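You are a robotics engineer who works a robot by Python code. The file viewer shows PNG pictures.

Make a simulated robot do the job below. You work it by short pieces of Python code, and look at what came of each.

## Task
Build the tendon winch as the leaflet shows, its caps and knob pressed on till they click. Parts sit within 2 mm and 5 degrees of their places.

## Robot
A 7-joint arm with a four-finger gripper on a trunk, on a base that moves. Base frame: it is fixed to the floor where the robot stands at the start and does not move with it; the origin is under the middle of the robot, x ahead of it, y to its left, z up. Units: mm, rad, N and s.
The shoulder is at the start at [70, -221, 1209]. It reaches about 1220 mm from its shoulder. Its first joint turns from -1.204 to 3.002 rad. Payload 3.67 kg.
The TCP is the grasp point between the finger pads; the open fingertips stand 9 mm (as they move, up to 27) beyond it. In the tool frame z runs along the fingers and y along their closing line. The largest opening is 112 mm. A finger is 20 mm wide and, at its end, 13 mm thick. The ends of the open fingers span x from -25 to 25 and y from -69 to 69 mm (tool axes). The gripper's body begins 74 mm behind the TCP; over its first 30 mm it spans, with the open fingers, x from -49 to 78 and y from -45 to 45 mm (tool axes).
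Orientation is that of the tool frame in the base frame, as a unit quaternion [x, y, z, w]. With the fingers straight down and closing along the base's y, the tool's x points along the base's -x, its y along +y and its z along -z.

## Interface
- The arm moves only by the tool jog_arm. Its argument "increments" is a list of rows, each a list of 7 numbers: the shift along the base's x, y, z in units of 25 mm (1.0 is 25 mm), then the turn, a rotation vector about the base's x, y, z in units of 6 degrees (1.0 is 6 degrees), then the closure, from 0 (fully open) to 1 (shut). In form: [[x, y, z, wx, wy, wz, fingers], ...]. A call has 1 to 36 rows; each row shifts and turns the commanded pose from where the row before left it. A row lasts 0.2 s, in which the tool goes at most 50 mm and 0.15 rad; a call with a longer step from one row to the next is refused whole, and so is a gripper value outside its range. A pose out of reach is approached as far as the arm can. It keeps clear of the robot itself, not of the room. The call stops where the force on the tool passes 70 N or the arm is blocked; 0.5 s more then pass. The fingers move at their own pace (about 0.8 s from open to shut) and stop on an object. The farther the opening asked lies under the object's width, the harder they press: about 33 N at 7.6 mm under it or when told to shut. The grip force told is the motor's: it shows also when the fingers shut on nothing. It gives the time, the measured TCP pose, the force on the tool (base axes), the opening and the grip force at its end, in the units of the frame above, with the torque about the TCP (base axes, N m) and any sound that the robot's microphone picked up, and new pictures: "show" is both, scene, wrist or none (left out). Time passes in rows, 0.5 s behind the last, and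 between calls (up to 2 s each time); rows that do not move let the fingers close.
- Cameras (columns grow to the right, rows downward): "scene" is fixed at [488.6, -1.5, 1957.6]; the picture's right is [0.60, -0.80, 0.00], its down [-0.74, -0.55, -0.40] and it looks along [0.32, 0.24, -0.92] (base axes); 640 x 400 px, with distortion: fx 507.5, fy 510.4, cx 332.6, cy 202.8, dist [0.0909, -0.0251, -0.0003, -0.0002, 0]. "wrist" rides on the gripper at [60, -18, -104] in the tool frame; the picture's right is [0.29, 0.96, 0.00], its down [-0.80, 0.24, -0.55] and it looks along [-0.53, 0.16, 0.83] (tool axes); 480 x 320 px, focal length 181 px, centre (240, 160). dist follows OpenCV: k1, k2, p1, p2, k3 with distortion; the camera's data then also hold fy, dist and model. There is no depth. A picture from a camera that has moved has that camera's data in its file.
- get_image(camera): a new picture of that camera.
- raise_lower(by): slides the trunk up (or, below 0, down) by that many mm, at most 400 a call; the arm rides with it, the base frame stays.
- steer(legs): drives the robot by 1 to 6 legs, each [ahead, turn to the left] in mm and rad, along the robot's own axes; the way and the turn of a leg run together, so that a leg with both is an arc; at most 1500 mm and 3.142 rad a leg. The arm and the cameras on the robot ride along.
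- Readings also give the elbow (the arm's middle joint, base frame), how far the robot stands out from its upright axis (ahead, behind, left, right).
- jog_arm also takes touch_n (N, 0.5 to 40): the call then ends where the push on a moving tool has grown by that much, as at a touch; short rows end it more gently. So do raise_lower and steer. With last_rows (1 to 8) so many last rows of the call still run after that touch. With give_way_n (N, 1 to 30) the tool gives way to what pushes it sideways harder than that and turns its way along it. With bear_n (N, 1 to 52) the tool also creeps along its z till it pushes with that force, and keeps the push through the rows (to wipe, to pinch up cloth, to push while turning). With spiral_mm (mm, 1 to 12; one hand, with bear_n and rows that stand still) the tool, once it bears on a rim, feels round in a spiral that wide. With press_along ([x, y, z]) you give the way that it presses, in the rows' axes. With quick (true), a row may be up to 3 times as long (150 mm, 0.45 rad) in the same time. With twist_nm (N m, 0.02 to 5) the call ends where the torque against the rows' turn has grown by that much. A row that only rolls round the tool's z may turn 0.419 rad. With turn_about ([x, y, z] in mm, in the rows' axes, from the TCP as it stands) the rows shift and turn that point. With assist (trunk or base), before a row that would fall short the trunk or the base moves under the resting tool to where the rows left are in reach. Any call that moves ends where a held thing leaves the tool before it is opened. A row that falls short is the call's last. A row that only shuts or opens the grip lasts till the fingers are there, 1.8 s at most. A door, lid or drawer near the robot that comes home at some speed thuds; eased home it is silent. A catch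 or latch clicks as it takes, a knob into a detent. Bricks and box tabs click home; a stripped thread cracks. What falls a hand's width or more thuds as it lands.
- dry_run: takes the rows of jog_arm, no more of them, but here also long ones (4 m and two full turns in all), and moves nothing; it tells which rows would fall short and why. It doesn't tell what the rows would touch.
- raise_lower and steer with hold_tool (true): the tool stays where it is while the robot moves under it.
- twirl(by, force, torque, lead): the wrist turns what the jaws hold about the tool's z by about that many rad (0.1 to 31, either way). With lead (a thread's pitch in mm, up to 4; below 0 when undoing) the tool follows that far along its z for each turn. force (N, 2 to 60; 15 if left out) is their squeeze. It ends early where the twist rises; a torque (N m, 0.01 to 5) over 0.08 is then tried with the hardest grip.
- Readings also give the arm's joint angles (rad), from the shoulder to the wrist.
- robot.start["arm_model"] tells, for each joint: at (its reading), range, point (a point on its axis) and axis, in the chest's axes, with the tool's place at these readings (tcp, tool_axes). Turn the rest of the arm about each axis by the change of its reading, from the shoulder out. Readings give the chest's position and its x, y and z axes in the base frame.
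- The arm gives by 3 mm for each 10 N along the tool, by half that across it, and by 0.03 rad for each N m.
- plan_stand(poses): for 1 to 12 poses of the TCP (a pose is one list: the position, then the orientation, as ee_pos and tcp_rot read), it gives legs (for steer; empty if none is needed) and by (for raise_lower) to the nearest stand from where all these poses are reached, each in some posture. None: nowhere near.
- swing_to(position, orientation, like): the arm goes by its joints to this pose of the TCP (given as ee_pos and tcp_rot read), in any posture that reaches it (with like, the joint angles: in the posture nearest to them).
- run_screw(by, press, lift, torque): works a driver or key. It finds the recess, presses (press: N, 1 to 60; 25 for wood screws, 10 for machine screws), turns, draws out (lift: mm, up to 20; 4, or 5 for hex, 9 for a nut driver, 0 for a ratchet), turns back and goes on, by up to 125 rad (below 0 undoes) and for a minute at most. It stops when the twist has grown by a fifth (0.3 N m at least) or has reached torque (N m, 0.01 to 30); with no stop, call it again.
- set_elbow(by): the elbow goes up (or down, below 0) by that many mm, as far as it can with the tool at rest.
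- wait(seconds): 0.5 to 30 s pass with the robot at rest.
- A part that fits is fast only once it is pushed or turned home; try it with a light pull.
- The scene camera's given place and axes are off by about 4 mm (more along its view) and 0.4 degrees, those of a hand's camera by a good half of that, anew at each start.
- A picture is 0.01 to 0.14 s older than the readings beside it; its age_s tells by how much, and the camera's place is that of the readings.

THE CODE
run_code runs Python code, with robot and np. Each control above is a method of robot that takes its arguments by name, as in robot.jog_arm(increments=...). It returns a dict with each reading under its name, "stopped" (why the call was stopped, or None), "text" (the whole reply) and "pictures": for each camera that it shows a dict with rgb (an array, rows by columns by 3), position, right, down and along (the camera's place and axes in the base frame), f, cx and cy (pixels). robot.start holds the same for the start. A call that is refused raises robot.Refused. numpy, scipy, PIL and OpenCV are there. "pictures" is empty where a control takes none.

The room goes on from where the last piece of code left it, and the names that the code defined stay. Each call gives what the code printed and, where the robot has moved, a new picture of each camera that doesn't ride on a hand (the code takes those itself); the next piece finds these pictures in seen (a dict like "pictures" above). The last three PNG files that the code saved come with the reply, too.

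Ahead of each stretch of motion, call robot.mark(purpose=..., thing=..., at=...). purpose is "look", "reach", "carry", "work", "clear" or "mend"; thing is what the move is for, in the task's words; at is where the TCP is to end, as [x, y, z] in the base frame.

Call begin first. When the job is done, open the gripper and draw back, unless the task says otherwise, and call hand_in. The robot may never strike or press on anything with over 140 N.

Request:
begin()

```text
The code runs in /workdir/runs/start0.
t: 0.0
ee_pos: [245.2, 366.6, 1210.2]
tcp_rot: [0.0, 1.0, 0.0, 0.001]
ft_force: [-0.5, 0.9, -0.5]
moment: [-0.01, 0.01, -0.04]
opening: 112.0
grasp_force: 0.0
joint angles: [2.367, -0.236, 1.63, 1.874, 2.293, 1.237, -1.133]
elbow: [414.0, -60.5, 1567.5]
trunk travel left (down, up): [-657.0, 183.0]
robot x, y, heading: [1.4, -0.1, 0.002]
stands out: [513.0, 280.0, 444.0, 302.0]
chest position: [0.2, -0.6, 1209.5]
chest axes: [[1.0, 0.0, -0.0001], [0.0, 1.0, 0.0], [0.0001, 0.0, 1.0]]
at 0 s; pictures: scene
```

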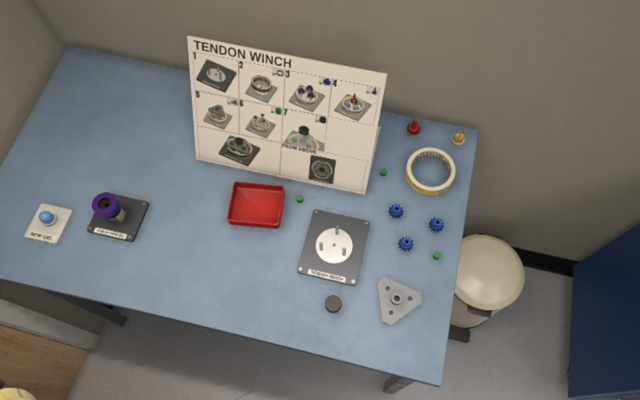

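```python
from PIL import Image
import cv2, os
print(robot.start.keys())
print({k:v for k,v in robot.start.items() if k not in('pictures','text')})
s=robot.get_image(camera='scene')
print(s.keys())
sc=s['pictures']['scene']
print({k:v for k,v in sc.items() if k!='rgb'})
w=robot.get_image(camera='wrist')['pictures']['wrist']
print({k:v for k,v in w.items() if k!='rgb'})
def crop(img,box,k,name):
    Image.fromarray(np.asarray(img).astype(np.uint8)).crop(box).resize((int((box[2]-box[0])*k),int((box[3]-box[1])*k)),Image.BICUBIC).save(name)
crop(sc['rgb'],(180,25,400,205),5,'a.png')
crop(sc['rgb'],(280,105,490,335),5,'b.png')
crop(w['rgb'],(0,0,480,320),2,'c.png')
```

```text
dict_keys(['stopped', 'text', 't', 'ee_pos', 'tcp_rot', 'ft_force', 'moment', 'opening', 'grasp_force', 'joint angles', 'elbow', 'trunk travel left (down, up)', 'robot x, y, heading', 'stands out', 'chest position', 'chest axes', 'pictures', 'arm_model'])
{'stopped': None, 't': 0.0, 'ee_pos': [245.2, 366.6, 1210.2], 'tcp_rot': [0.0, 1.0, 0.0, 0.001], 'ft_force': [-0.5, 0.9, -0.5], 'moment': [-0.01, 0.01, -0.04], 'opening': 112.0, 'grasp_force': 0.0, 'joint angles': [2.367, -0.236, 1.63, 1.874, 2.293, 1.237, -1.133], 'elbow': [414.0, -60.5, 1567.5], 'trunk travel left (down, up)': [-657.0, 183.0], 'robot x, y, heading': [1.4, -0.1, 0.002], 'stands out': [513.0, 280.0, 444.0, 302.0], 'chest position': [0.2, -0.6, 1209.5], 'chest axes': [[1.0, 0.0, -0.0001], [0.0, 1.0, 0.0], [0.0001, 0.0, 1.0]], 'arm_model': {'at': [2.36597, -0.23614, 1.63101, 1.87448, 2.29336, 1.23814, -1.13307], 'range': [[-1.15192, 2.96706], [-0.40143, 2.56563], [-2.56563, 2.56563], [0.03491, 2.51327], [-2.86234, 2.86234], [-2.00713, 2.00713], [-3.00197, 3.00197]], 'point': [[69.9, -136.2, 0.1], [69.9, -221.5, 0.1], [176.0, -185.0, 108.4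], [416.2, -64.4, 356.5], [376.2, 85.9, 329.2], [245.5, 365.4, 222.7], [245.5, 365.4, 167.7]], 'axis': [[0.0, -1.0, 0.0], [0.7141, 0.0, -0.7001], [0.6807, 0.234, 0.6942], [-0.7029, -0.0585, 0.7089], [-0.4006, 0.8561, -0.3265], [-0.9057, -0.4239, -0.0002], [0.0002, 0.0001, -1.0]], 'slides': [False, False, False, False, False, False, False], 'tcp': [245.5, 365.4, 1.2], 'tool_axes': [[-1.0, 0.0, -0.0002], [0.0, 1.0, 0.0001], [0.0002, 0.0001, -1.0]]}}
dict_keys(['stopped', 'text', 'taken', 'pictures'])
{'position': array([ 4.8860e+02, -1.5000e+00,  1.9576e+03]), 'right': array([ 0.5963, -0.8028,  0.    ]), 'down': array([-0.7375, -0.5478, -0.395 ]), 'along': array([ 0.3171,  0.2355, -0.9187]), 'f': 507.5, 'cx': 332.6, 'cy': 202.8, 'fy': 510.4, 'dist': array([ 0.0909, -0.0251, -0.0003, -0.0002,  0.    ]), 'model': 'radial', 'age_s': 0.088}
{'position': array([ 185.9,  347.7, 1313.5]), 'right': array([-0.2872,  0.9579, -0.0016]), 'down': array([0.7976, 0.2401, 0.5533]), 'along': array([ 0.5304,  0.1576, -0.833 ]), 'f': 180.7, 'cx': 240.0, 'cy': 160.0, 'age_s': 0.099}
at 0 s; pictures: a.png, b.png, c.png
```

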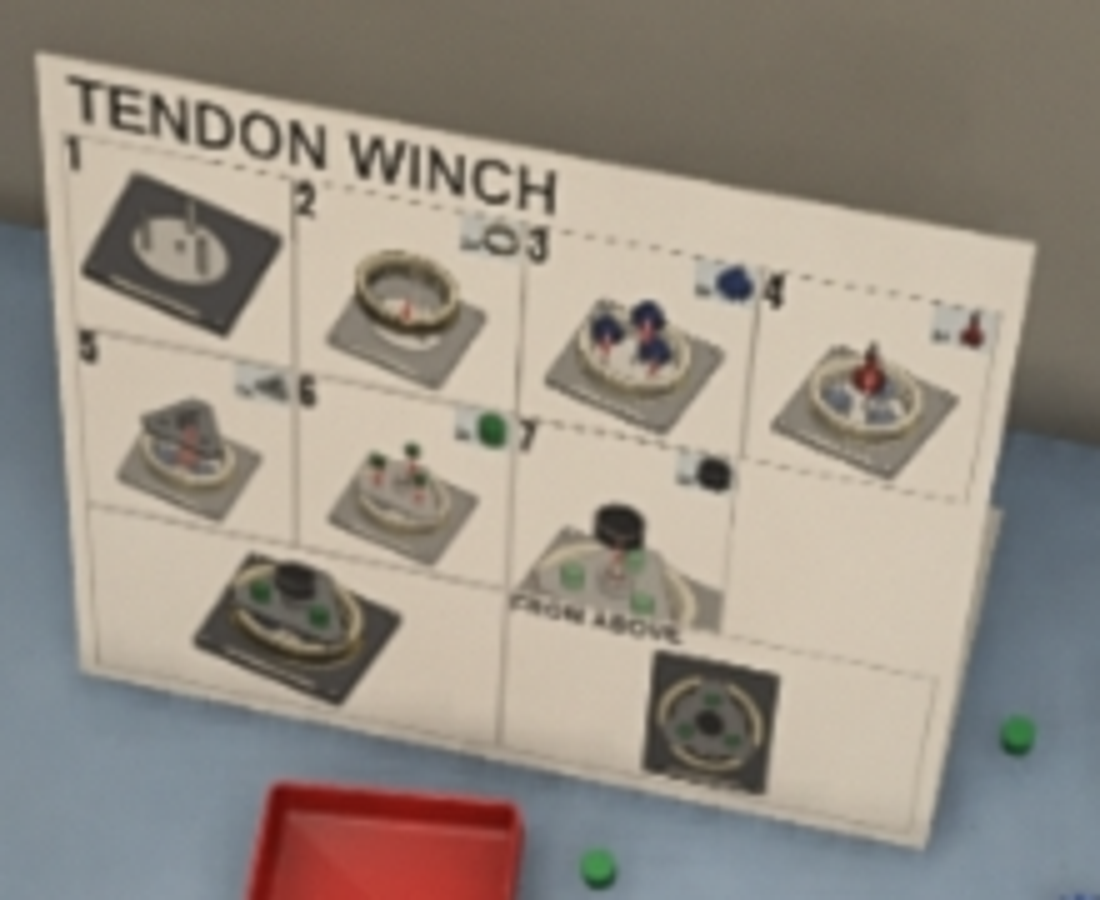

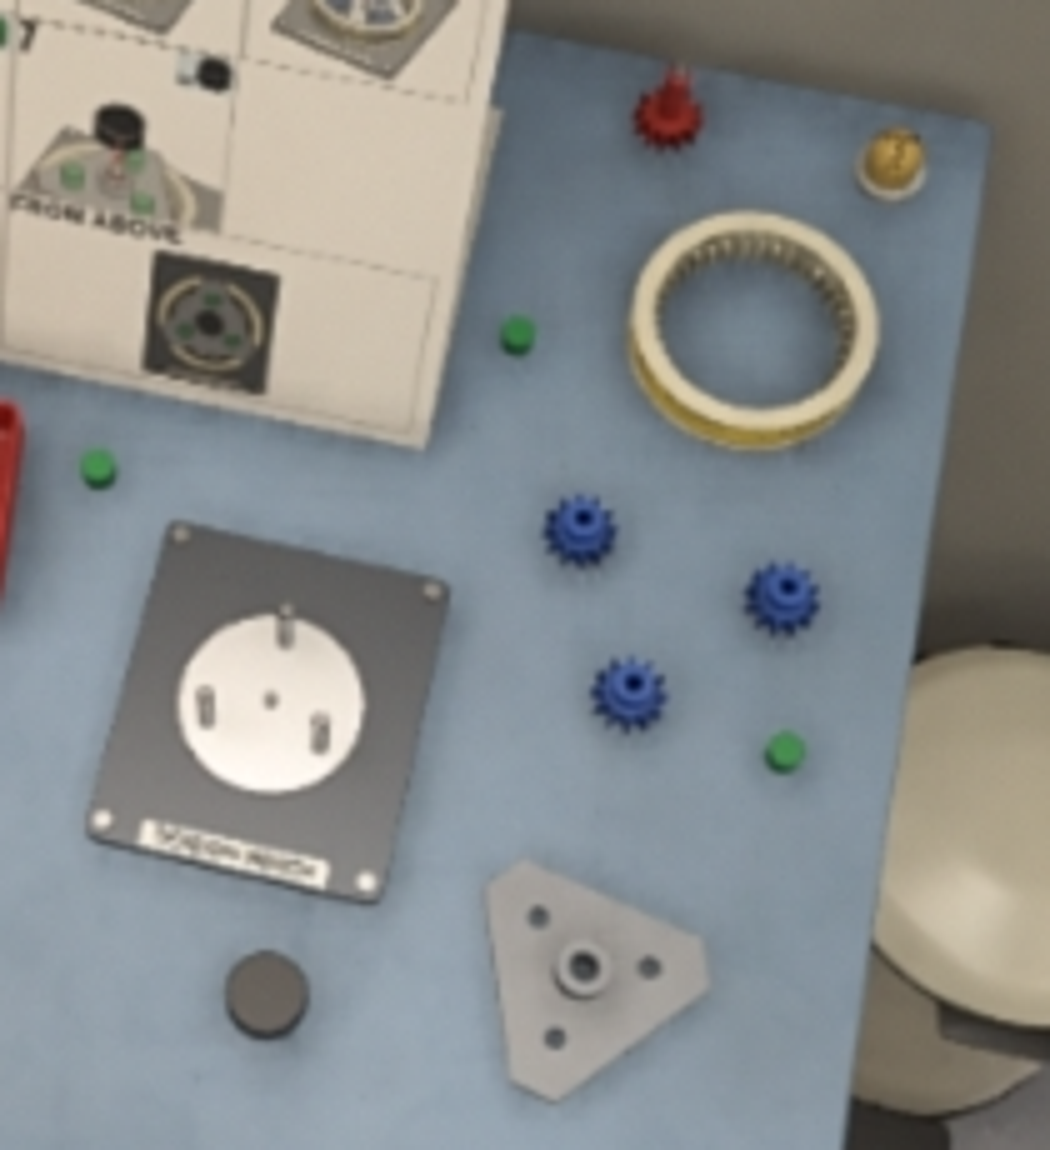

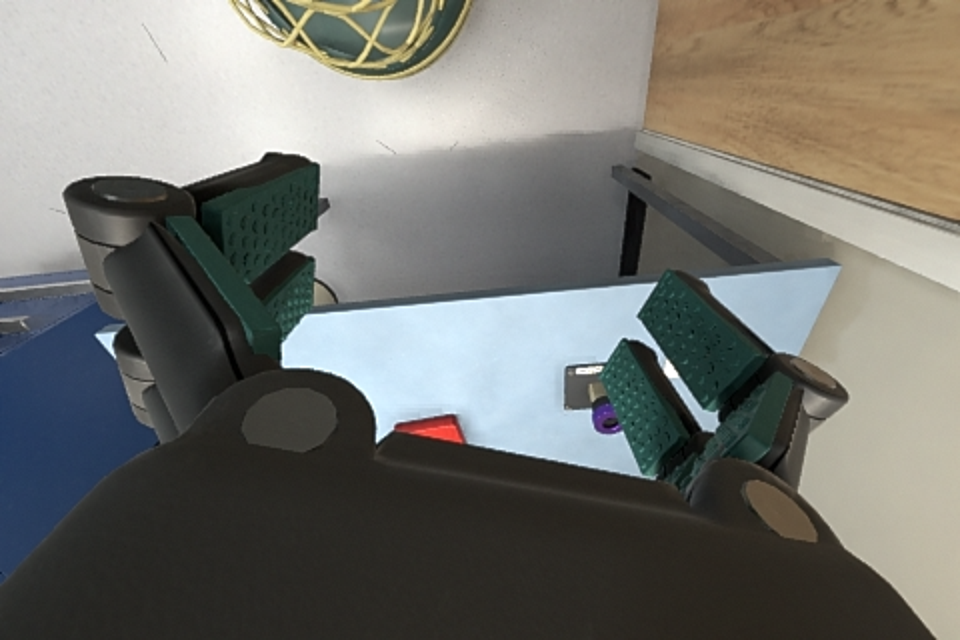

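```python
from scipy.spatial.transform import Rotation as Rot
def grab(cam,n=6):
    ps=[robot.get_image(camera=cam)['pictures'][cam] for i in range(n)]
    p=dict(ps[-1]); p['rgb']=np.mean([q['rgb'].astype(float) for q in ps],0)
    return p
def ray(p,u,v):
    K=np.array([[p['f'],0,p['cx']],[0,p.get('fy',p['f']),p['cy']],[0,0,1.]])
    if 'dist' in p:
        x,y=cv2.undistortPoints(np.array([[[u,v]]],float),K,np.array(p['dist'],float))[0,0]
    else: x,y=(u-p['cx'])/p['f'],(v-p['cy'])/p['f']
    d=np.array(p['along'])+x*np.array(p['right'])+y*np.array(p['down'])
    return np.array(p['position'],float),d/np.linalg.norm(d)
def onz(p,u,v,z):
    o,d=ray(p,u,v); return o+d*(z-o[2])/d[2]
def proj(p,P):
    P=np.atleast_2d(np.array(P,float))-p['position']
    X=np.c_[P@p['right'],P@p['down'],P@p['along']]
    x=X[:,0]/X[:,2]; y=X[:,1]/X[:,2]
    if 'dist' in p:
        k1,k2,p1,p2,k3=p['dist']; r2=x*x+y*y; g=1+k1*r2+k2*r2**2+k3*r2**3
        x,y=x*g+2*p1*x*y+p2*(r2+2*x*x), y*g+p1*(r2+2*y*y)+2*p2*x*y
    return np.c_[p['cx']+p['f']*x,p['cy']+p.get('fy',p['f'])*y]
def tri(obs):
    A=np.zeros((3,3));b=np.zeros(3);rs=[]
    for p,u,v in obs:
        o,d=ray(p,u,v);M=np.eye(3)-np.outer(d,d);A+=M;b+=M@o;rs.append((o,M))
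    X=np.linalg.solve(A,b)
    return X,[round(float(np.linalg.norm(M@(X-o))),2) for o,M in rs]
from PIL import ImageDraw
def view(p,box,k,name,pts=None,grid=10,gam=1.0):
    img=p['rgb'] if isinstance(p,dict) else p
    img=255*(np.clip(np.asarray(img,float),0,255)/255)**gam
    im=Image.fromarray(img.astype(np.uint8)).crop(box).resize((int((box[2]-box[0])*k),int((box[3]-box[1])*k)),Image.LANCZOS)
    d=ImageDraw.Draw(im)
    if grid:
        for u in range((box[0]//grid+1)*grid,box[2],grid):
            x=(u+.5-box[0])*k; d.line([x,0,x,6],fill=(255,255,0)); d.text((x+2,6),str(u),fill=(255,255,0))
        for v in range((box[1]//grid+1)*grid,box[3],grid):
            y=(v+.5-box[1])*k; d.line([0,y,6,y],fill=(255,255,0)); d.text((8,y-5),str(v),fill=(255,255,0))
    if pts is not None:
        for u,v in pts:
            x=(u+.5-box[0])*k;y=(v+.5-box[1])*k; d.ellipse([x-1,y-1,x+1,y+1],fill=(255,0,255))
    im.save(name)
S0=grab('scene',12); W0=grab('wrist',6)
view(S0,(185,50,290,130),10,'a.png',grid=0)
view(S0,(280,60,390,190),9,'b.png',grid=0)
view(S0,(190,95,300,180),10,'c.png',grid=0)
```

```text
at 0 s; pictures: a.png, b.png, c.png
```

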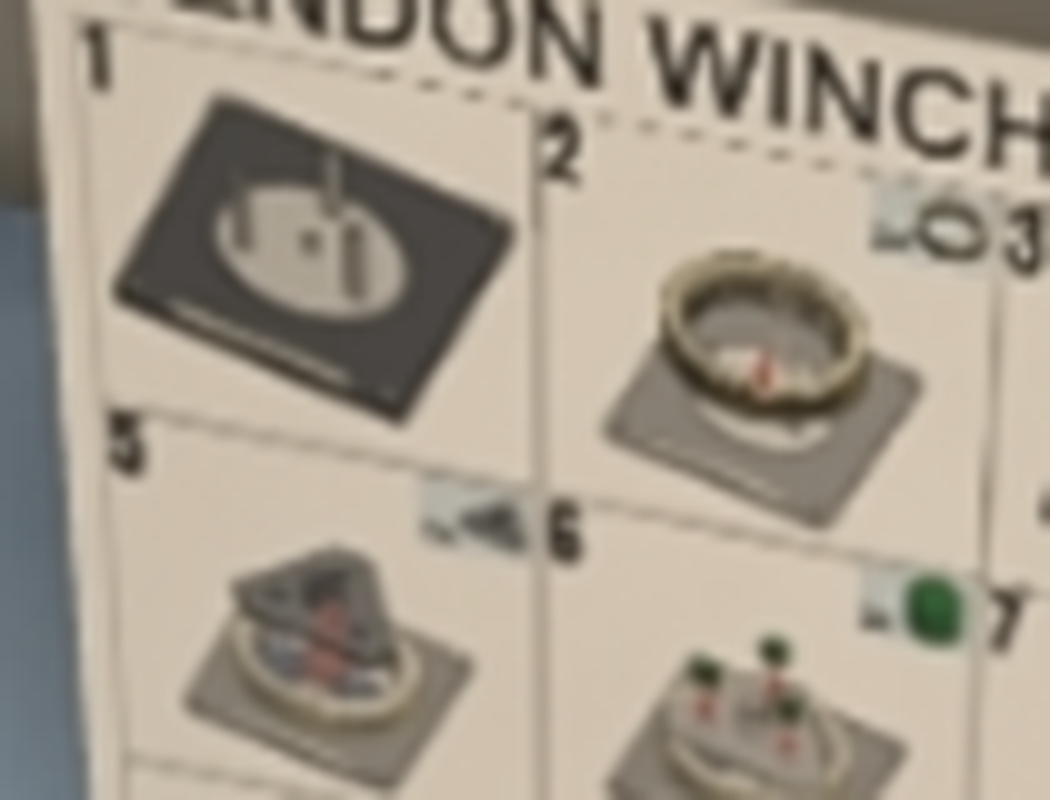

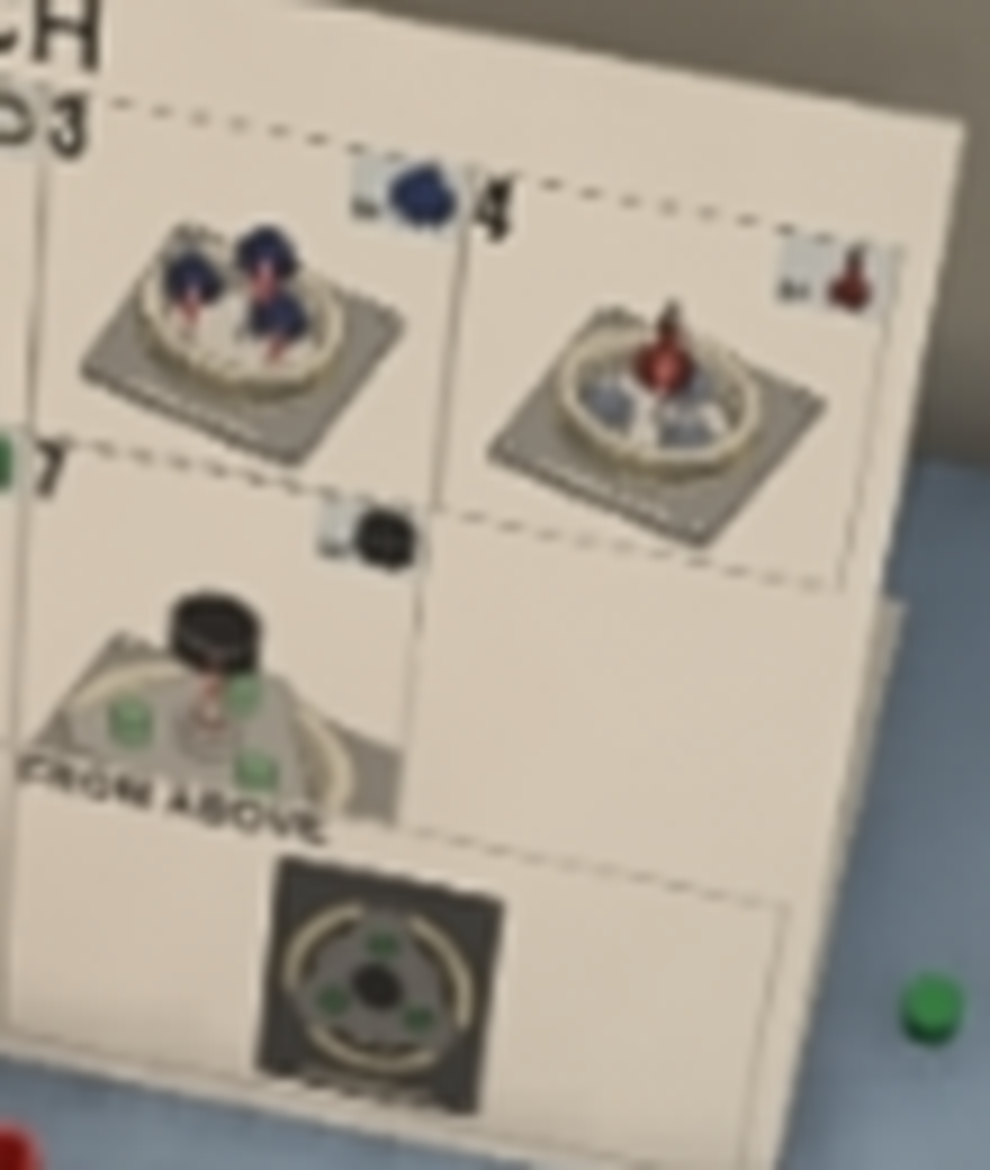

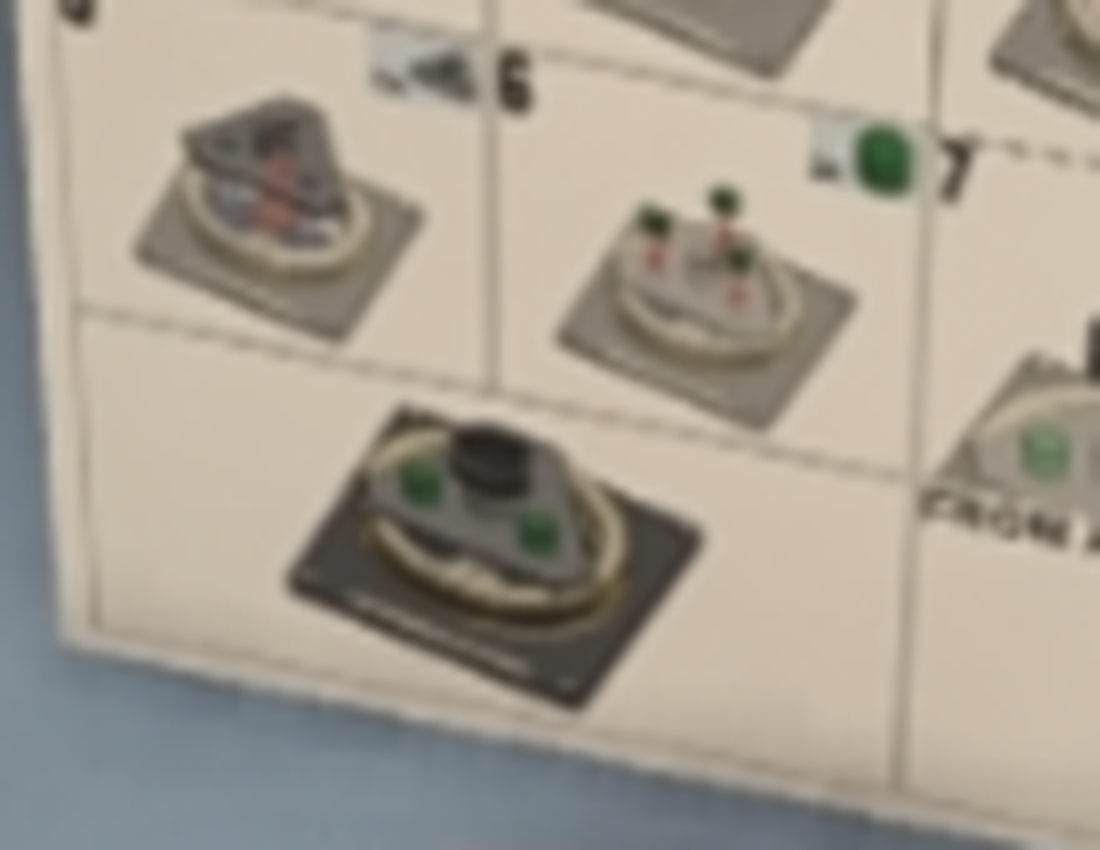

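```python
view(S0,(10,160,300,260),4,'a.png',grid=20)
view(W0,(180,120,430,250),5,'b.png')
view(S0,(290,195,380,295),10,'c.png')
```

```text
at 0 s; pictures: a.png, b.png, c.png
```

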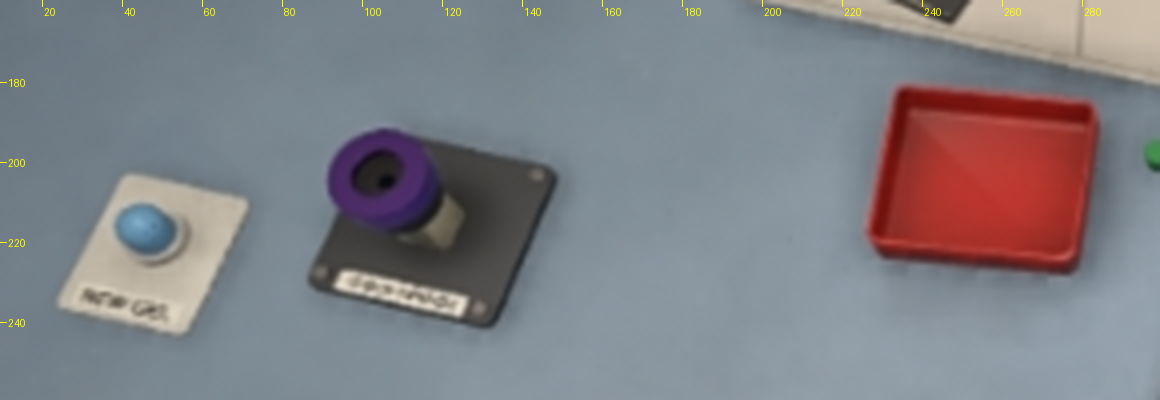

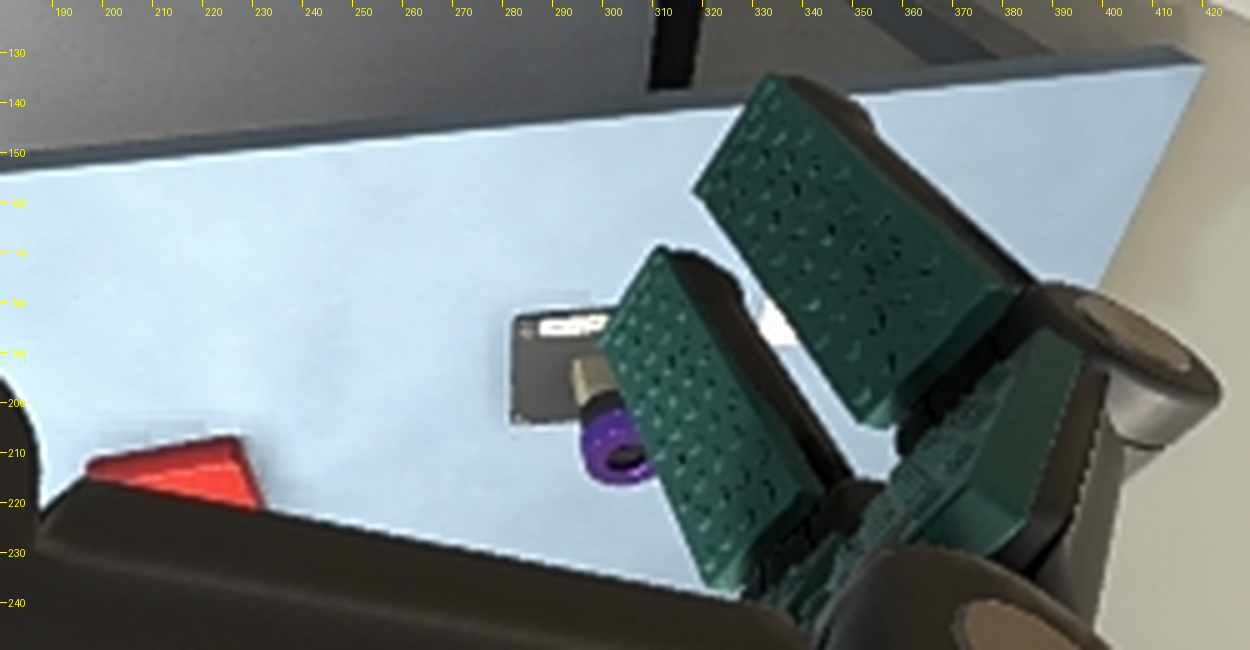

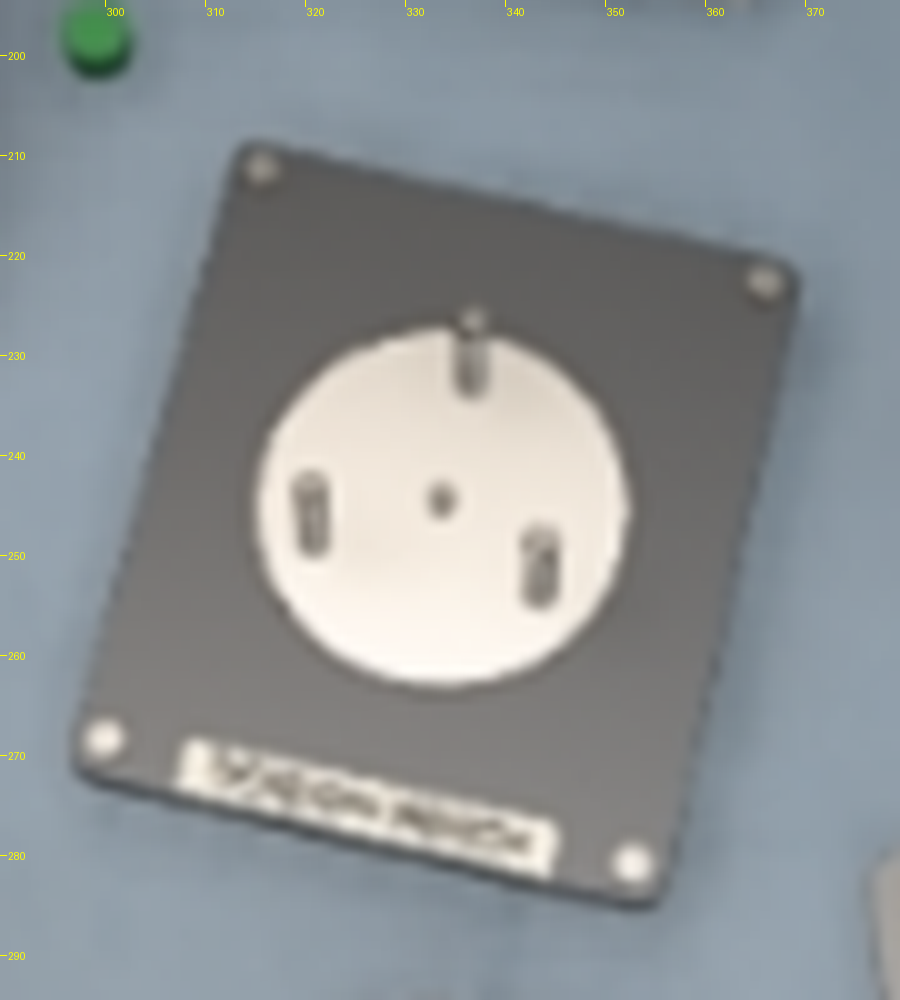

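```python
print(tri([(S0,129,236.6),(W0,284.8,186)]))
print(tri([(S0,143.7,203),(W0,283.3,202.6)]))
print(tri([(S0,227,219),(W0,227,207.5)]))
print(tri([(S0,104,202.7),(W0,304.6,210.7)]))
for zt in (735,):
  for n,(u,v,h) in dict(base=(333.6,244.5,8),ring=(431,168.3,20),b1=(395.7,211.3,5),b2=(436,224.7,5),b3=(405.3,243.8,5),sun=(413.3,128.5,5),g1=(299,198,10),g2=(383,171.5,10),g3=(436.7,254.8,10),knob=(333,303,15),plate=(396,298.5,5),l1=(364.6,194,0),l2=(196,159,0),c1=(477.5,130,0),c2=(441,386,0),gel=(458,138,5)).items():
    print(n,onz(S0,u,v,zt+h).round(1))
view(S0,(370,105,480,205),10,'a.png')
view(S0,(370,195,460,330),8,'b.png')
```

```text
(array([526.78389005, 600.3328032 , 864.55992105]), [2.82, 2.82])
(array([605.07744855, 633.33896836, 859.57993032]), [0.76, 0.76])
(array([688.67756616, 449.65430528, 860.24102174]), [1.89, 1.89])
(array([547.2029559 , 659.30159818, 936.27126808]), [3.1, 3.1])
base [818.2 240.1 743. ]
ring [1138.3  156.6  755. ]
b1 [987.2 165.2 740. ]
b2 [1017.8   62.4  740. ]
b3 [928.3  97.  740. ]
sun [1221.4  263.9  740. ]
g1 [865.7 387.8 745. ]
g2 [1059.9  255.3  745. ]
g3 [949.   18.7 745. ]
knob [698.7 153.3 750. ]
plate [799.7  39.4 740. ]
l1 [981.2 259.1 735. ]
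l2 [793.3 684.6 735. ]
c1 [1324.8  119.9  735. ]
c2 [ 698.5 -148.7  735. ]
gel [1268.4  149.2  740. ]
at 0 s; pictures: a.png, b.png
```

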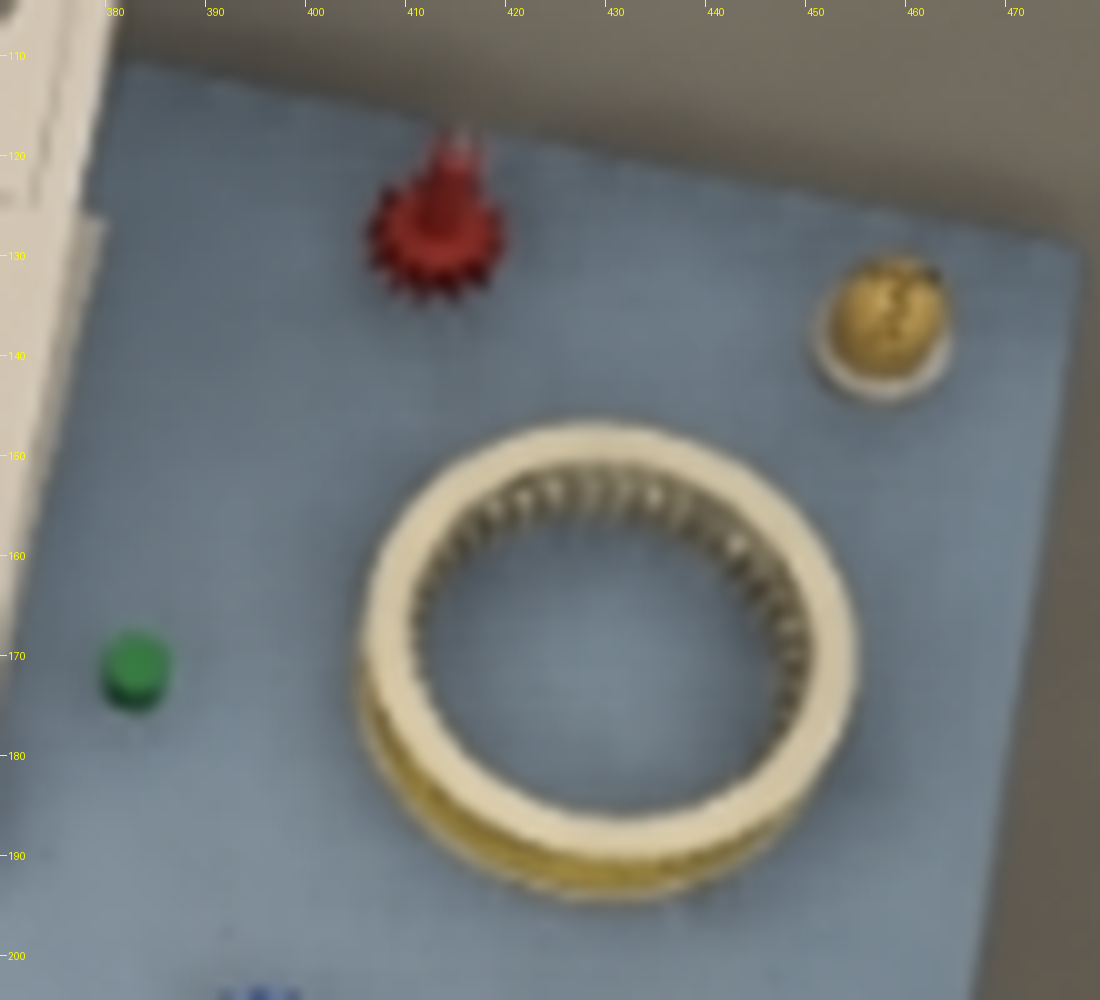

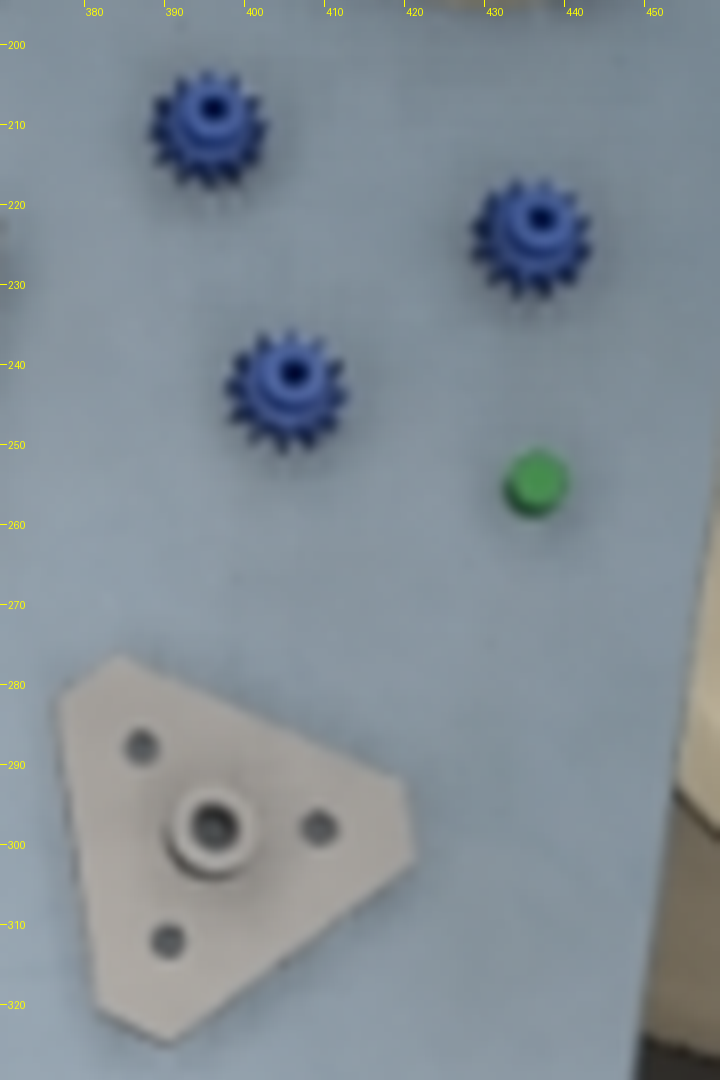

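```python
ZT=850
P={}
for n,(u,v,h) in dict(base=(333.6,244.5,8),ring=(430.5,168.3,20),b1=(395.7,211.3,5),b2=(436,224.7,5),b3=(405.3,243.8,5),sun=(413.3,128.5,5),g1=(299,198,10),g2=(383,171,10),g3=(436.7,254.3,10),knob=(333,303,15),plate=(396,298.5,5),l1=(364.6,194,0),l2=(196,159,0),c1=(477.5,130,0),c2=(441,386,0),gel=(458,138,5)).items():
    P[n]=onz(S0,u,v,ZT+h);print(n,P[n].round(1))
def ortho(p,c,z,half,res,name=None,grid=10,circles=(),gam=1.0,pts=()):
    # top-down map: up = +x, left = +y
    n=int(2*half/res)
    a=(np.arange(n)+.5)*res-half
    X=c[0]-a[:,None]+0*a[None,:]; Y=c[1]-a[None,:]+0*a[:,None]
    uv=proj(p,np.c_[X.ravel(),Y.ravel(),np.full(n*n,z)]).reshape(n,n,2).astype(np.float32)
    out=cv2.remap(np.asarray(p['rgb'],np.float32),uv[...,0],uv[...,1],cv2.INTER_CUBIC)
    if name:
        im=Image.fromarray((255*(np.clip(out,0,255)/255)**gam).astype(np.uint8)); d=ImageDraw.Draw(im)
        for x in np.arange(np.ceil((c[0]-half)/grid)*grid,c[0]+half,grid):
            r=(c[0]-x+half)/res; d.line([0,r,6,r],fill=(255,255,0)); d.text((8,r-5),'%d'%x,fill=(255,255,0))
        for y in np.arange(np.ceil((c[1]-half)/grid)*grid,c[1]+half,grid):
            r=(c[1]-y+half)/res; d.line([r,0,r,6],fill=(255,255,0)); d.text((r-8,8),'%d'%y,fill=(255,255,0))
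        for (x,y,r) in circles:
            cx,cy=(c[1]-y+half)/res,(c[0]-x+half)/res; d.ellipse([cx-r/res,cy-r/res,cx+r/res,cy+r/res],outline=(255,0,255))
        for (x,y) in pts:
            cx,cy=(c[1]-y+half)/res,(c[0]-x+half)/res; d.ellipse([cx-1,cy-1,cx+1,cy+1],fill=(255,0,255))
        im.save(name)
    return out
ortho(S0,(930,200),ZT+8,330,0.6,'a.png',grid=50)
print(onz(S0,405.7,167,870)-onz(S0,455.3,170,870), np.linalg.norm(onz(S0,405.7,167,870)-onz(S0,455.3,170,870)))
print(np.linalg.norm(onz(S0,315,245,858)-onz(S0,352.5,245,858)))
for u,v in((336.4,232.7),(320.8,248.6),(343.4,253.8)): print(onz(S0,u,v,858)-P['base'])
```

```text
base [787.  217.3 858. ]
ring [1075.5  142.5  870. ]
b1 [940.1 149.5 855. ]
b2 [967.8  56.4 855. ]
b3 [886.8  87.7 855. ]
sun [1152.2  238.8  855. ]
g1 [830.  350.9 860. ]
g2 [1006.8  231.7  860. ]
g3 [906.4  17.4 860. ]
knob [678.7 138.6 865. ]
plate [770.3  35.6 855. ]
l1 [934.8 234.5 850. ]
l2 [764.6 620.1 850. ]
c1 [1246.1  108.5  850. ]
c2 [ 678.7 -134.8  850. ]
gel [1194.7  134.9  855. ]
[-63.28395128  99.1248034    0.        ] 117.60350818672133
85.35098079527636
[26.61182885 11.71698529  0.        ]
[-25.12072982  17.53358806   0.        ]
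[ -4.42039217 -30.84472291   0.        ]
at 0 s; pictures: a.png
```

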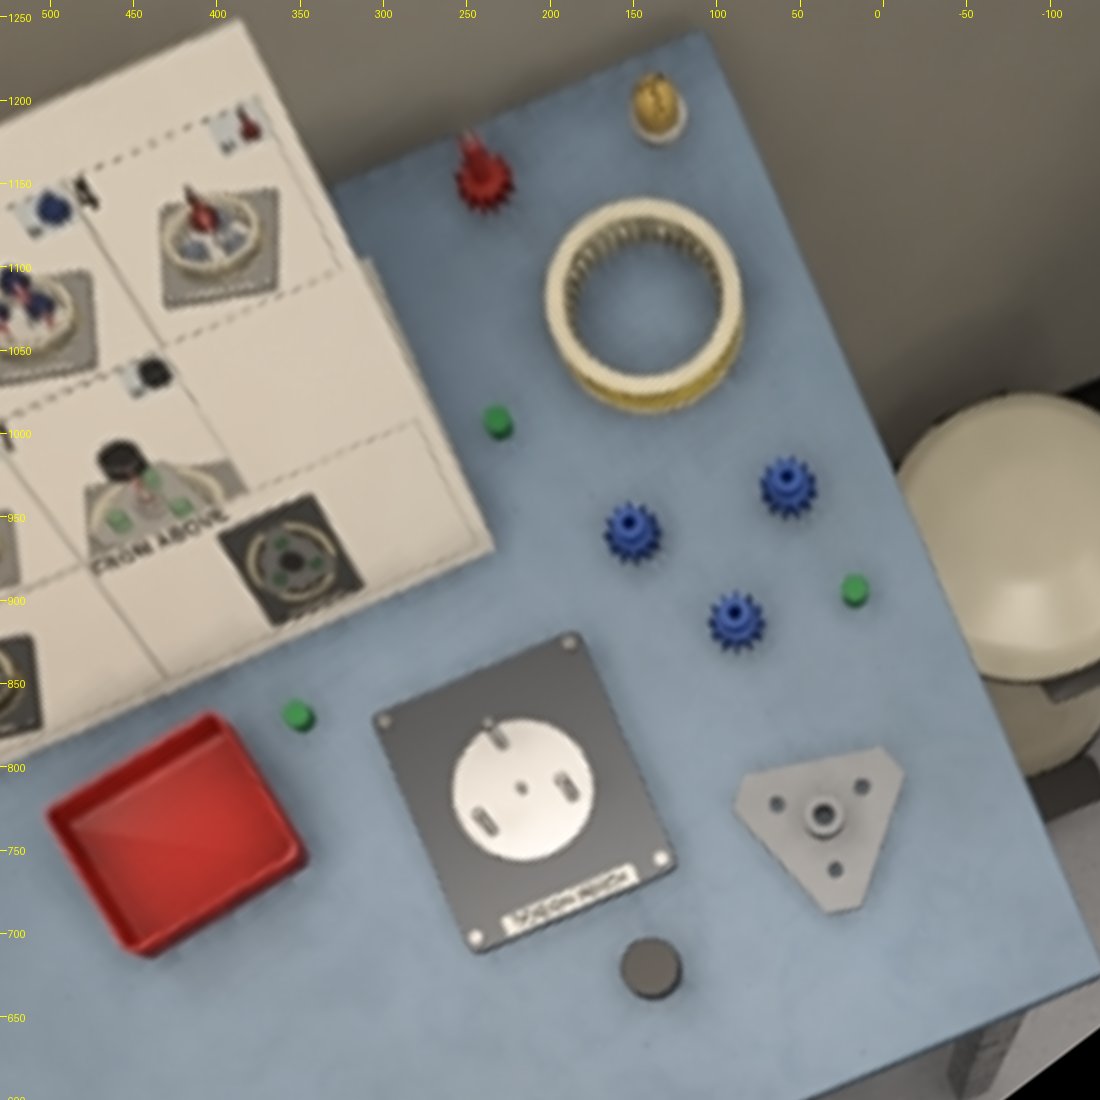

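```python
from scipy.optimize import least_squares
e=P['l2']-P['l1']; print(np.linalg.norm(e), np.degrees(np.arctan2(e[1],e[0]))-90)
e/=np.linalg.norm(e); nrm=np.array([e[1],-e[0],0])
for (u,v),b in (((387,73),P['l1']),((187,35),P['l2']),((380,126.5),P['l1'])):
    o,d=ray(S0,u,v); t=((b-o)@e)/(d@e); X=o+t*d; print(X.round(), ((X-b)@nrm).round())
for z in (1050,1100,1150):
    a=onz(S0,387,73,z);b=onz(S0,187,35,z);print(z,a.round(),b.round(),np.linalg.norm(a-b),(a-P['l1'])@nrm,(a-P['l1'])@e)
print('foot',onz(S0,380,126.5,850))
print('wall',[ (onz(S0,u,v,0)@nrm).round() for u,v in((523,265),(572,277))], 'table back',P['c1']@nrm,'front',P['c2']@nrm,'sun',P['sun']@nrm)
st=robot.start
R0=Rot.from_quat(st['tcp_rot']).as_matrix(); p0=np.array(st['ee_pos'])
Cn=R0.T@(W0['position']-p0); Rn=R0.T@np.c_[W0['right'],W0['down'],W0['along']]
print(Cn,Rn)
TC=dict(position=Cn,right=Rn[:,0],down=Rn[:,1],along=Rn[:,2],f=W0['f'],cx=239.5,cy=159.5)
for u,v in((333.8,134.3),(318.4,157.5),(311.5,169),(299,187),(351,204),(381,177)):
    o,d=ray(TC,u,v); print((o+d*(56-o[1])/d[1]).round(1))
def Rt(psi): return Rot.from_euler('z',psi,degrees=True)*Rot.from_quat([0,1,0,0])
poses=[list(p)+list(Rt(y).as_quat()) for p,y in (((1200,260,890),23),((1200,260,1000),23),((1081,192,890),-6),((679,139,880),0),((679,139,980),0),((830,351,875),23),((906,17,875),0),((770,35,875),0),((787,217,1000),0))]
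print(robot.plan_stand(poses=poses)['text'])
view(W0,(20,60,200,200),6,'a.png')
```

```text
421.4485989508005 23.820705830621918
[1069.  294. 1119.] 147.0
[ 902.  681. 1114.] 150.0
[1131.  321.  813.] 214.0
1050 [1117.  318. 1050.] [ 933.  732. 1050.] 452.9750162749927 200.23656446053215 2.9270471584860376
1100 [1082.  300. 1100.] [ 909.  692. 1100.] 428.0204649156387 161.4639126649972 0.7984217676468947
1150 [1048.  283. 1150.] [ 884.  651. 1150.] 403.0659135562848 122.69126086946224 -1.3302036231923
foot [1110.23485065  310.72841686  850.        ]
wall [np.float64(1174.0), np.float64(1169.0)] table back 1183.784473011456 front 566.4392987244852 sun 1150.4833080747544
[  59.09328161  -18.9        -103.41839328] [[ 0.28720263 -0.798705   -0.52873294]
 [ 0.9579      0.2401      0.1576    ]
 [ 0.0010256  -0.55170369  0.83405913]]
[27. 56.  6.]
[ 7.5 56.   6.4]
[-2.8 56.   5.9]
[-22.6  56.    6.9]
[  8.3  56.  -38.6]
[ 28.4  56.  -40.5]
legs: [[0.0, 0.197], [382.4, 0.0], [0.0, -0.197]]
by: 100.0
at 0 s; pictures: scene, a.png
```

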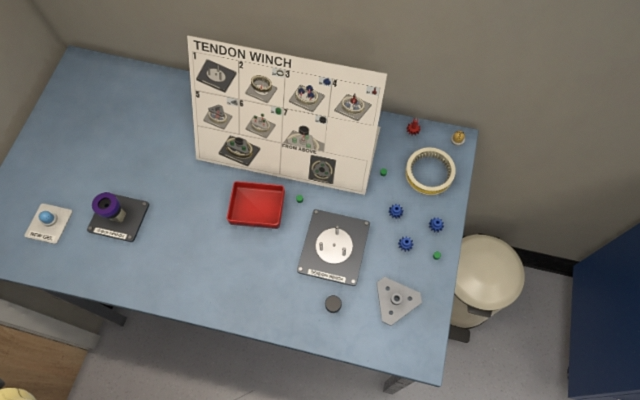

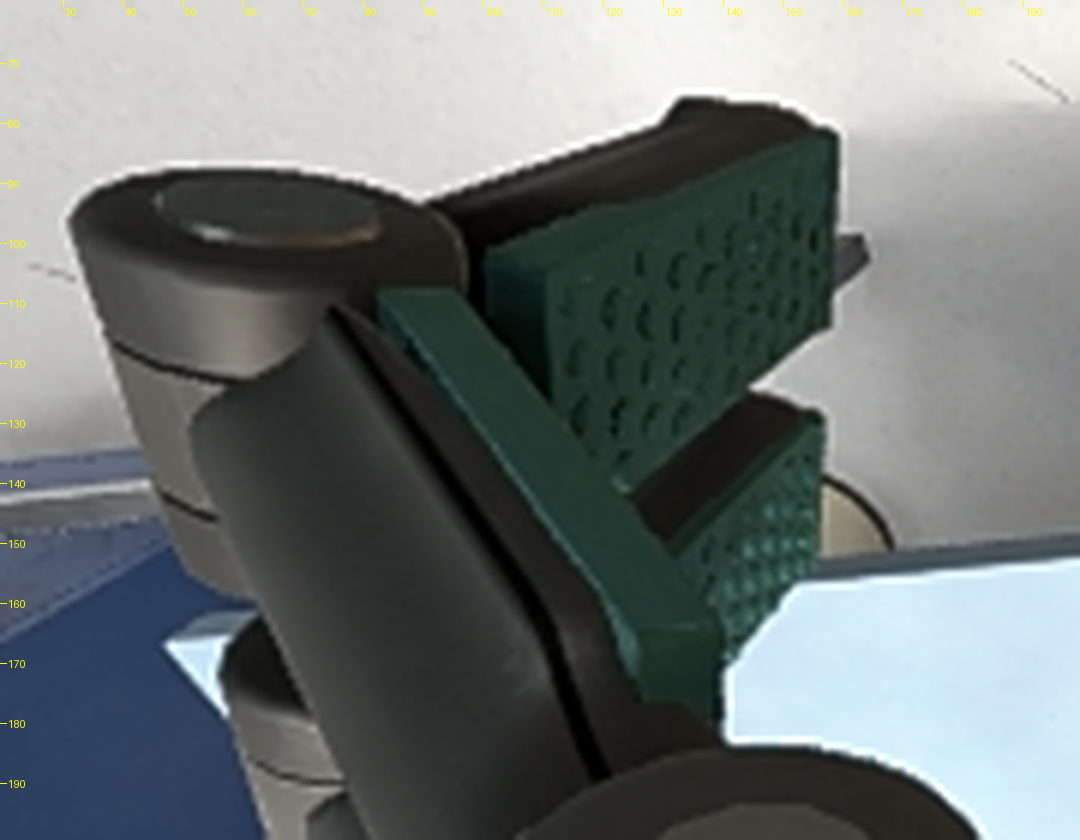

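```python
NV=nrm.copy(); EV=e.copy()
LOG=[]
def show(r):
    global cur
    cur=r; LOG.append({k:v for k,v in r.items() if k!='pictures'})
    print(r['text'])
robot.mark(purpose='reach',thing='ring gear of the tendon winch',at=[1081,192,900])
show(robot.steer(legs=[[200,0.415]]))
```

```text
t: 2.2
ee_pos: [269.7, 475.3, 1210.7]
tcp_rot: [-0.208, 0.978, -0.001, 0.0]
ft_force: [-0.3, -0.3, -0.4]
moment: [0.01, 0.01, 0.01]
opening: 112.0
grasp_force: 0.0
joint angles: [2.365, -0.236, 1.632, 1.874, 2.293, 1.239, -1.133]
elbow: [602.3, 149.6, 1566.2]
trunk travel left (down, up): [-657.0, 183.0]
robot x, y, heading: [196.0, 41.0, 0.424]
stands out: [513.0, 280.0, 443.0, 303.0]
chest position: [193.8, 41.1, 1208.0]
chest axes: [[0.9131, 0.4077, 0.0002], [-0.4077, 0.9131, 0.0003], [-0.0001, -0.0003, 1.0]]
at 2 s; pictures: scene
```

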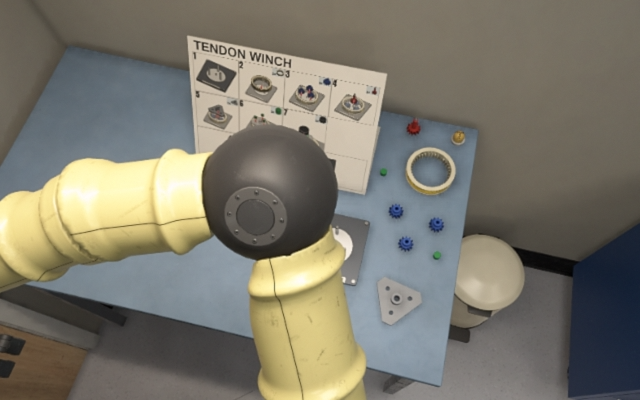

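```python
def pose(r=None):
    r=r or cur
    return np.array(r['ee_pos'],float),Rot.from_quat(r['tcp_rot'])
G=[0.0]
def clos(w): return float(np.clip(1-w/112.,0,1))
def mkrows(way,R1=None,g=None,vmax=36,wmax=0.11,blend=25,gspan=(0,1),rspan=(0,1),start=None,nmin=2):
    p0,R0=start or pose()
    pts=[p0]+[np.array(w,float) for w in way]
    dense=[pts[0]]
    for i in range(1,len(pts)-1):
        a,b,c=pts[i-1],pts[i],pts[i+1]
        la,lc=np.linalg.norm(a-b),np.linalg.norm(c-b)
        A=b+(a-b)*min(blend/la,.5);C=b+(c-b)*min(blend/lc,.5)
        for t in np.linspace(0,1,15): dense.append((1-t)**2*A+2*t*(1-t)*b+t*t*C)
    dense.append(pts[-1]); dense=np.array(dense)
    s=np.r_[0,np.cumsum(np.linalg.norm(np.diff(dense,axis=0),axis=1))]; L=s[-1]
    rv=np.zeros(3) if R1 is None else (R1*R0.inv()).as_rotvec()
    n=int(max(nmin,np.ceil(1.5*L/vmax),np.ceil(np.sqrt(L)/2.2),np.ceil(1.5*np.linalg.norm(rv)/wmax/(rspan[1]-rspan[0]))))
    n=min(n,36)
    t=np.linspace(0,1,n+1); u=3*t**2-2*t**3
    Q=np.c_[[np.interp(u*L,s,dense[:,k]) for k in range(3)]].T
    ur=np.clip((u-rspan[0])/(rspan[1]-rspan[0]),0,1)
    g1=G[0] if g is None else g
    ug=np.clip((u-gspan[0])/(gspan[1]-gspan[0]),0,1)
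    return [[*((Q[i+1]-Q[i])/25).tolist(),*(np.degrees(rv*(ur[i+1]-ur[i]))/6).tolist(),float(G[0]+(g1-G[0])*ug[i+1])] for i in range(n)]
def brief(r):
    global cur
    cur=r; LOG.append({k:v for k,v in r.items() if k!='pictures'})
    skip=('elbow','trunk travel','robot x','stands out','chest')
    print(' | '.join(l for l in r['text'].split('\n') if not l.startswith(skip)))
def jog(rows,**kw):
    r=robot.jog_arm(increments=rows,**kw); G[0]=rows[-1][6]; brief(r); return r
WS={}
def wpic(name,n=4,k=2,save='w.png'):
    p=grab('wrist',n); p['ee']=np.array(cur['ee_pos']); p['q']=np.array(cur['tcp_rot']); p['opening']=cur['opening']; WS[name]=p
    if save: view(p,(0,0,480,320),k,save,grid=40)
    R=Rot.from_quat(p['q']).as_matrix()
    print(name,'cam in tool',(R.T@(p['position']-p['ee'])).round(2),np.degrees(Rot.from_matrix(R.T@np.c_[p['right'],p['down'],p['along']]@Rn.T).as_rotvec()).round(2))
    return p
rows=mkrows([(740,262,1000)],Rt(20))
print(len(rows),robot.dry_run(increments=rows)['text'])
for tgt,psi in (((1081,192,885),-6),((1140,232,890),24),((679,139,880),0)):
    print(robot.dry_run(increments=mkrows([(740,262,1000),tgt],Rt(psi),vmax=70))['text'])
```

```text
24 every row is in reach
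every row is in reach
every row is in reach
every row is in reach
at 2 s; pictures: scene
```

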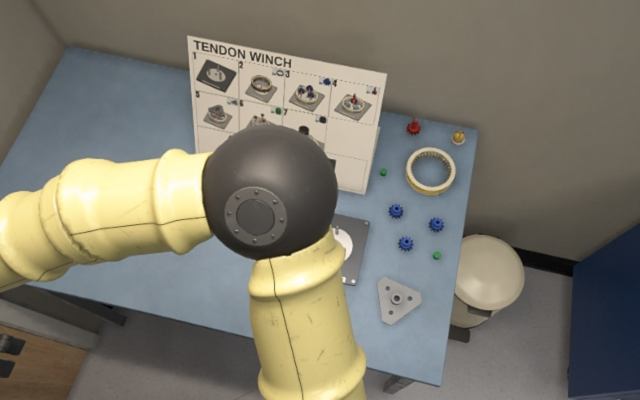

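```python
jog(mkrows([(735,250,985)],Rt(20)))
wpic('a1');
```

```text
t: 7.4 | ee_pos: [734.1, 249.2, 984.4] | tcp_rot: [-0.173, 0.985, 0.004, 0.002] | ft_force: [0.6, 0.1, -0.1] | moment: [0.02, 0.0, -0.01] | opening: 112.0 | grasp_force: 0.1 | joint angles: [2.065, 0.529, 1.011, 2.145, 1.792, 1.103, -1.627] | joints allow a turn about the tool's z of: [5.411, -1.396]
a1 cam in tool [  58.64  -17.59 -102.44] [ 0.   -0.08 -0.09]
at 7 s; pictures: scene, w.png
```

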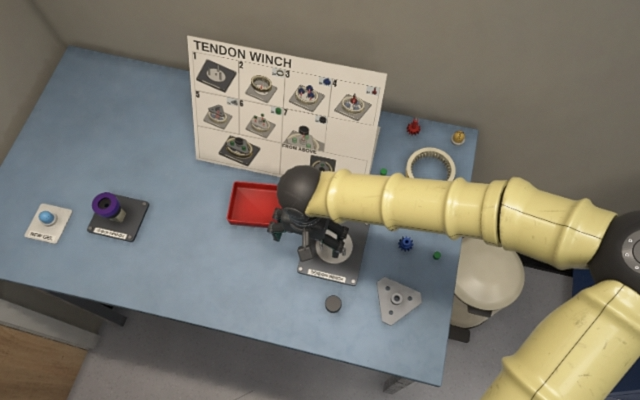

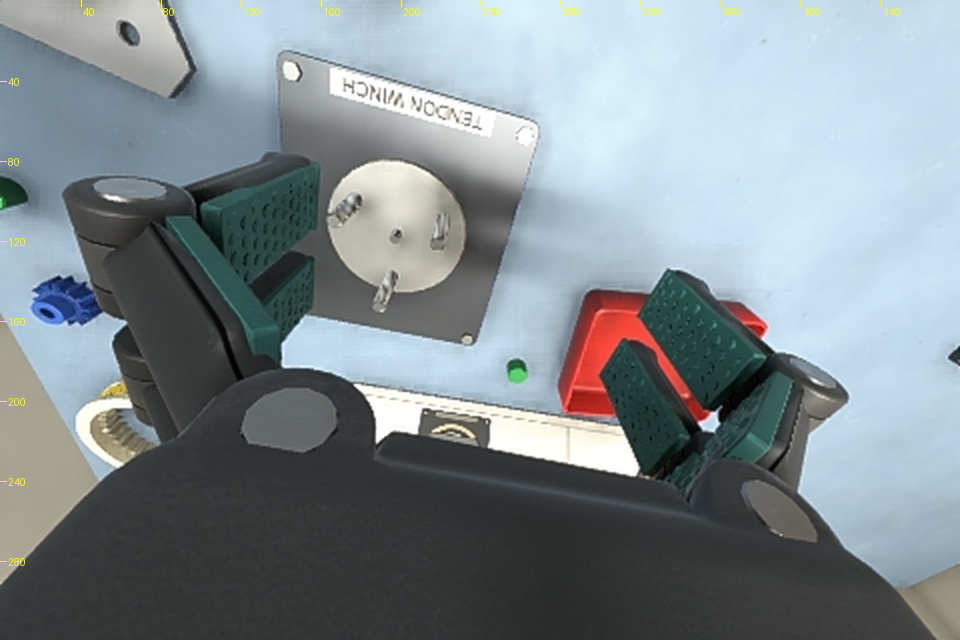

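```python
print(cur['elbow'],cur['trunk travel left (down, up)'])
for u,v in((572,277),(568,395)): X=onz(S0,u,v,0);print(X.round(),X@NV,X@EV)
print(np.array(cur['elbow'])@NV,np.array(cur['elbow'])@EV)
for i in range(3):
    r=robot.get_image(camera='wrist');p=r['pictures']['wrist'];print(r['text'],p['position'],p['along'],p['age_s'])
view(WS['a1'],(130,15,280,200),6,'a.png')
S1=grab('scene',4)
view(S1,(260,150,380,290),7,'b.png')
```

```text
[827.3, -175.8, 1411.7] [-657.0, 183.0]
[1468. -431.    0.] 1168.7070040021642 -987.4281289021442
[1070. -605.    0.] 734.7458517538058 -985.5675309287099
685.8240471423064 -494.95081206251933
taken [ 684.7  211.8 1086.4] [ 0.446   0.3365 -0.8293] 0.084
taken [ 684.7  211.8 1086.4] [ 0.446   0.3365 -0.8293] 0.084
taken [ 684.7  211.8 1086.4] [ 0.446   0.3365 -0.8293] 0.084
at 7 s; pictures: a.png, b.png
```

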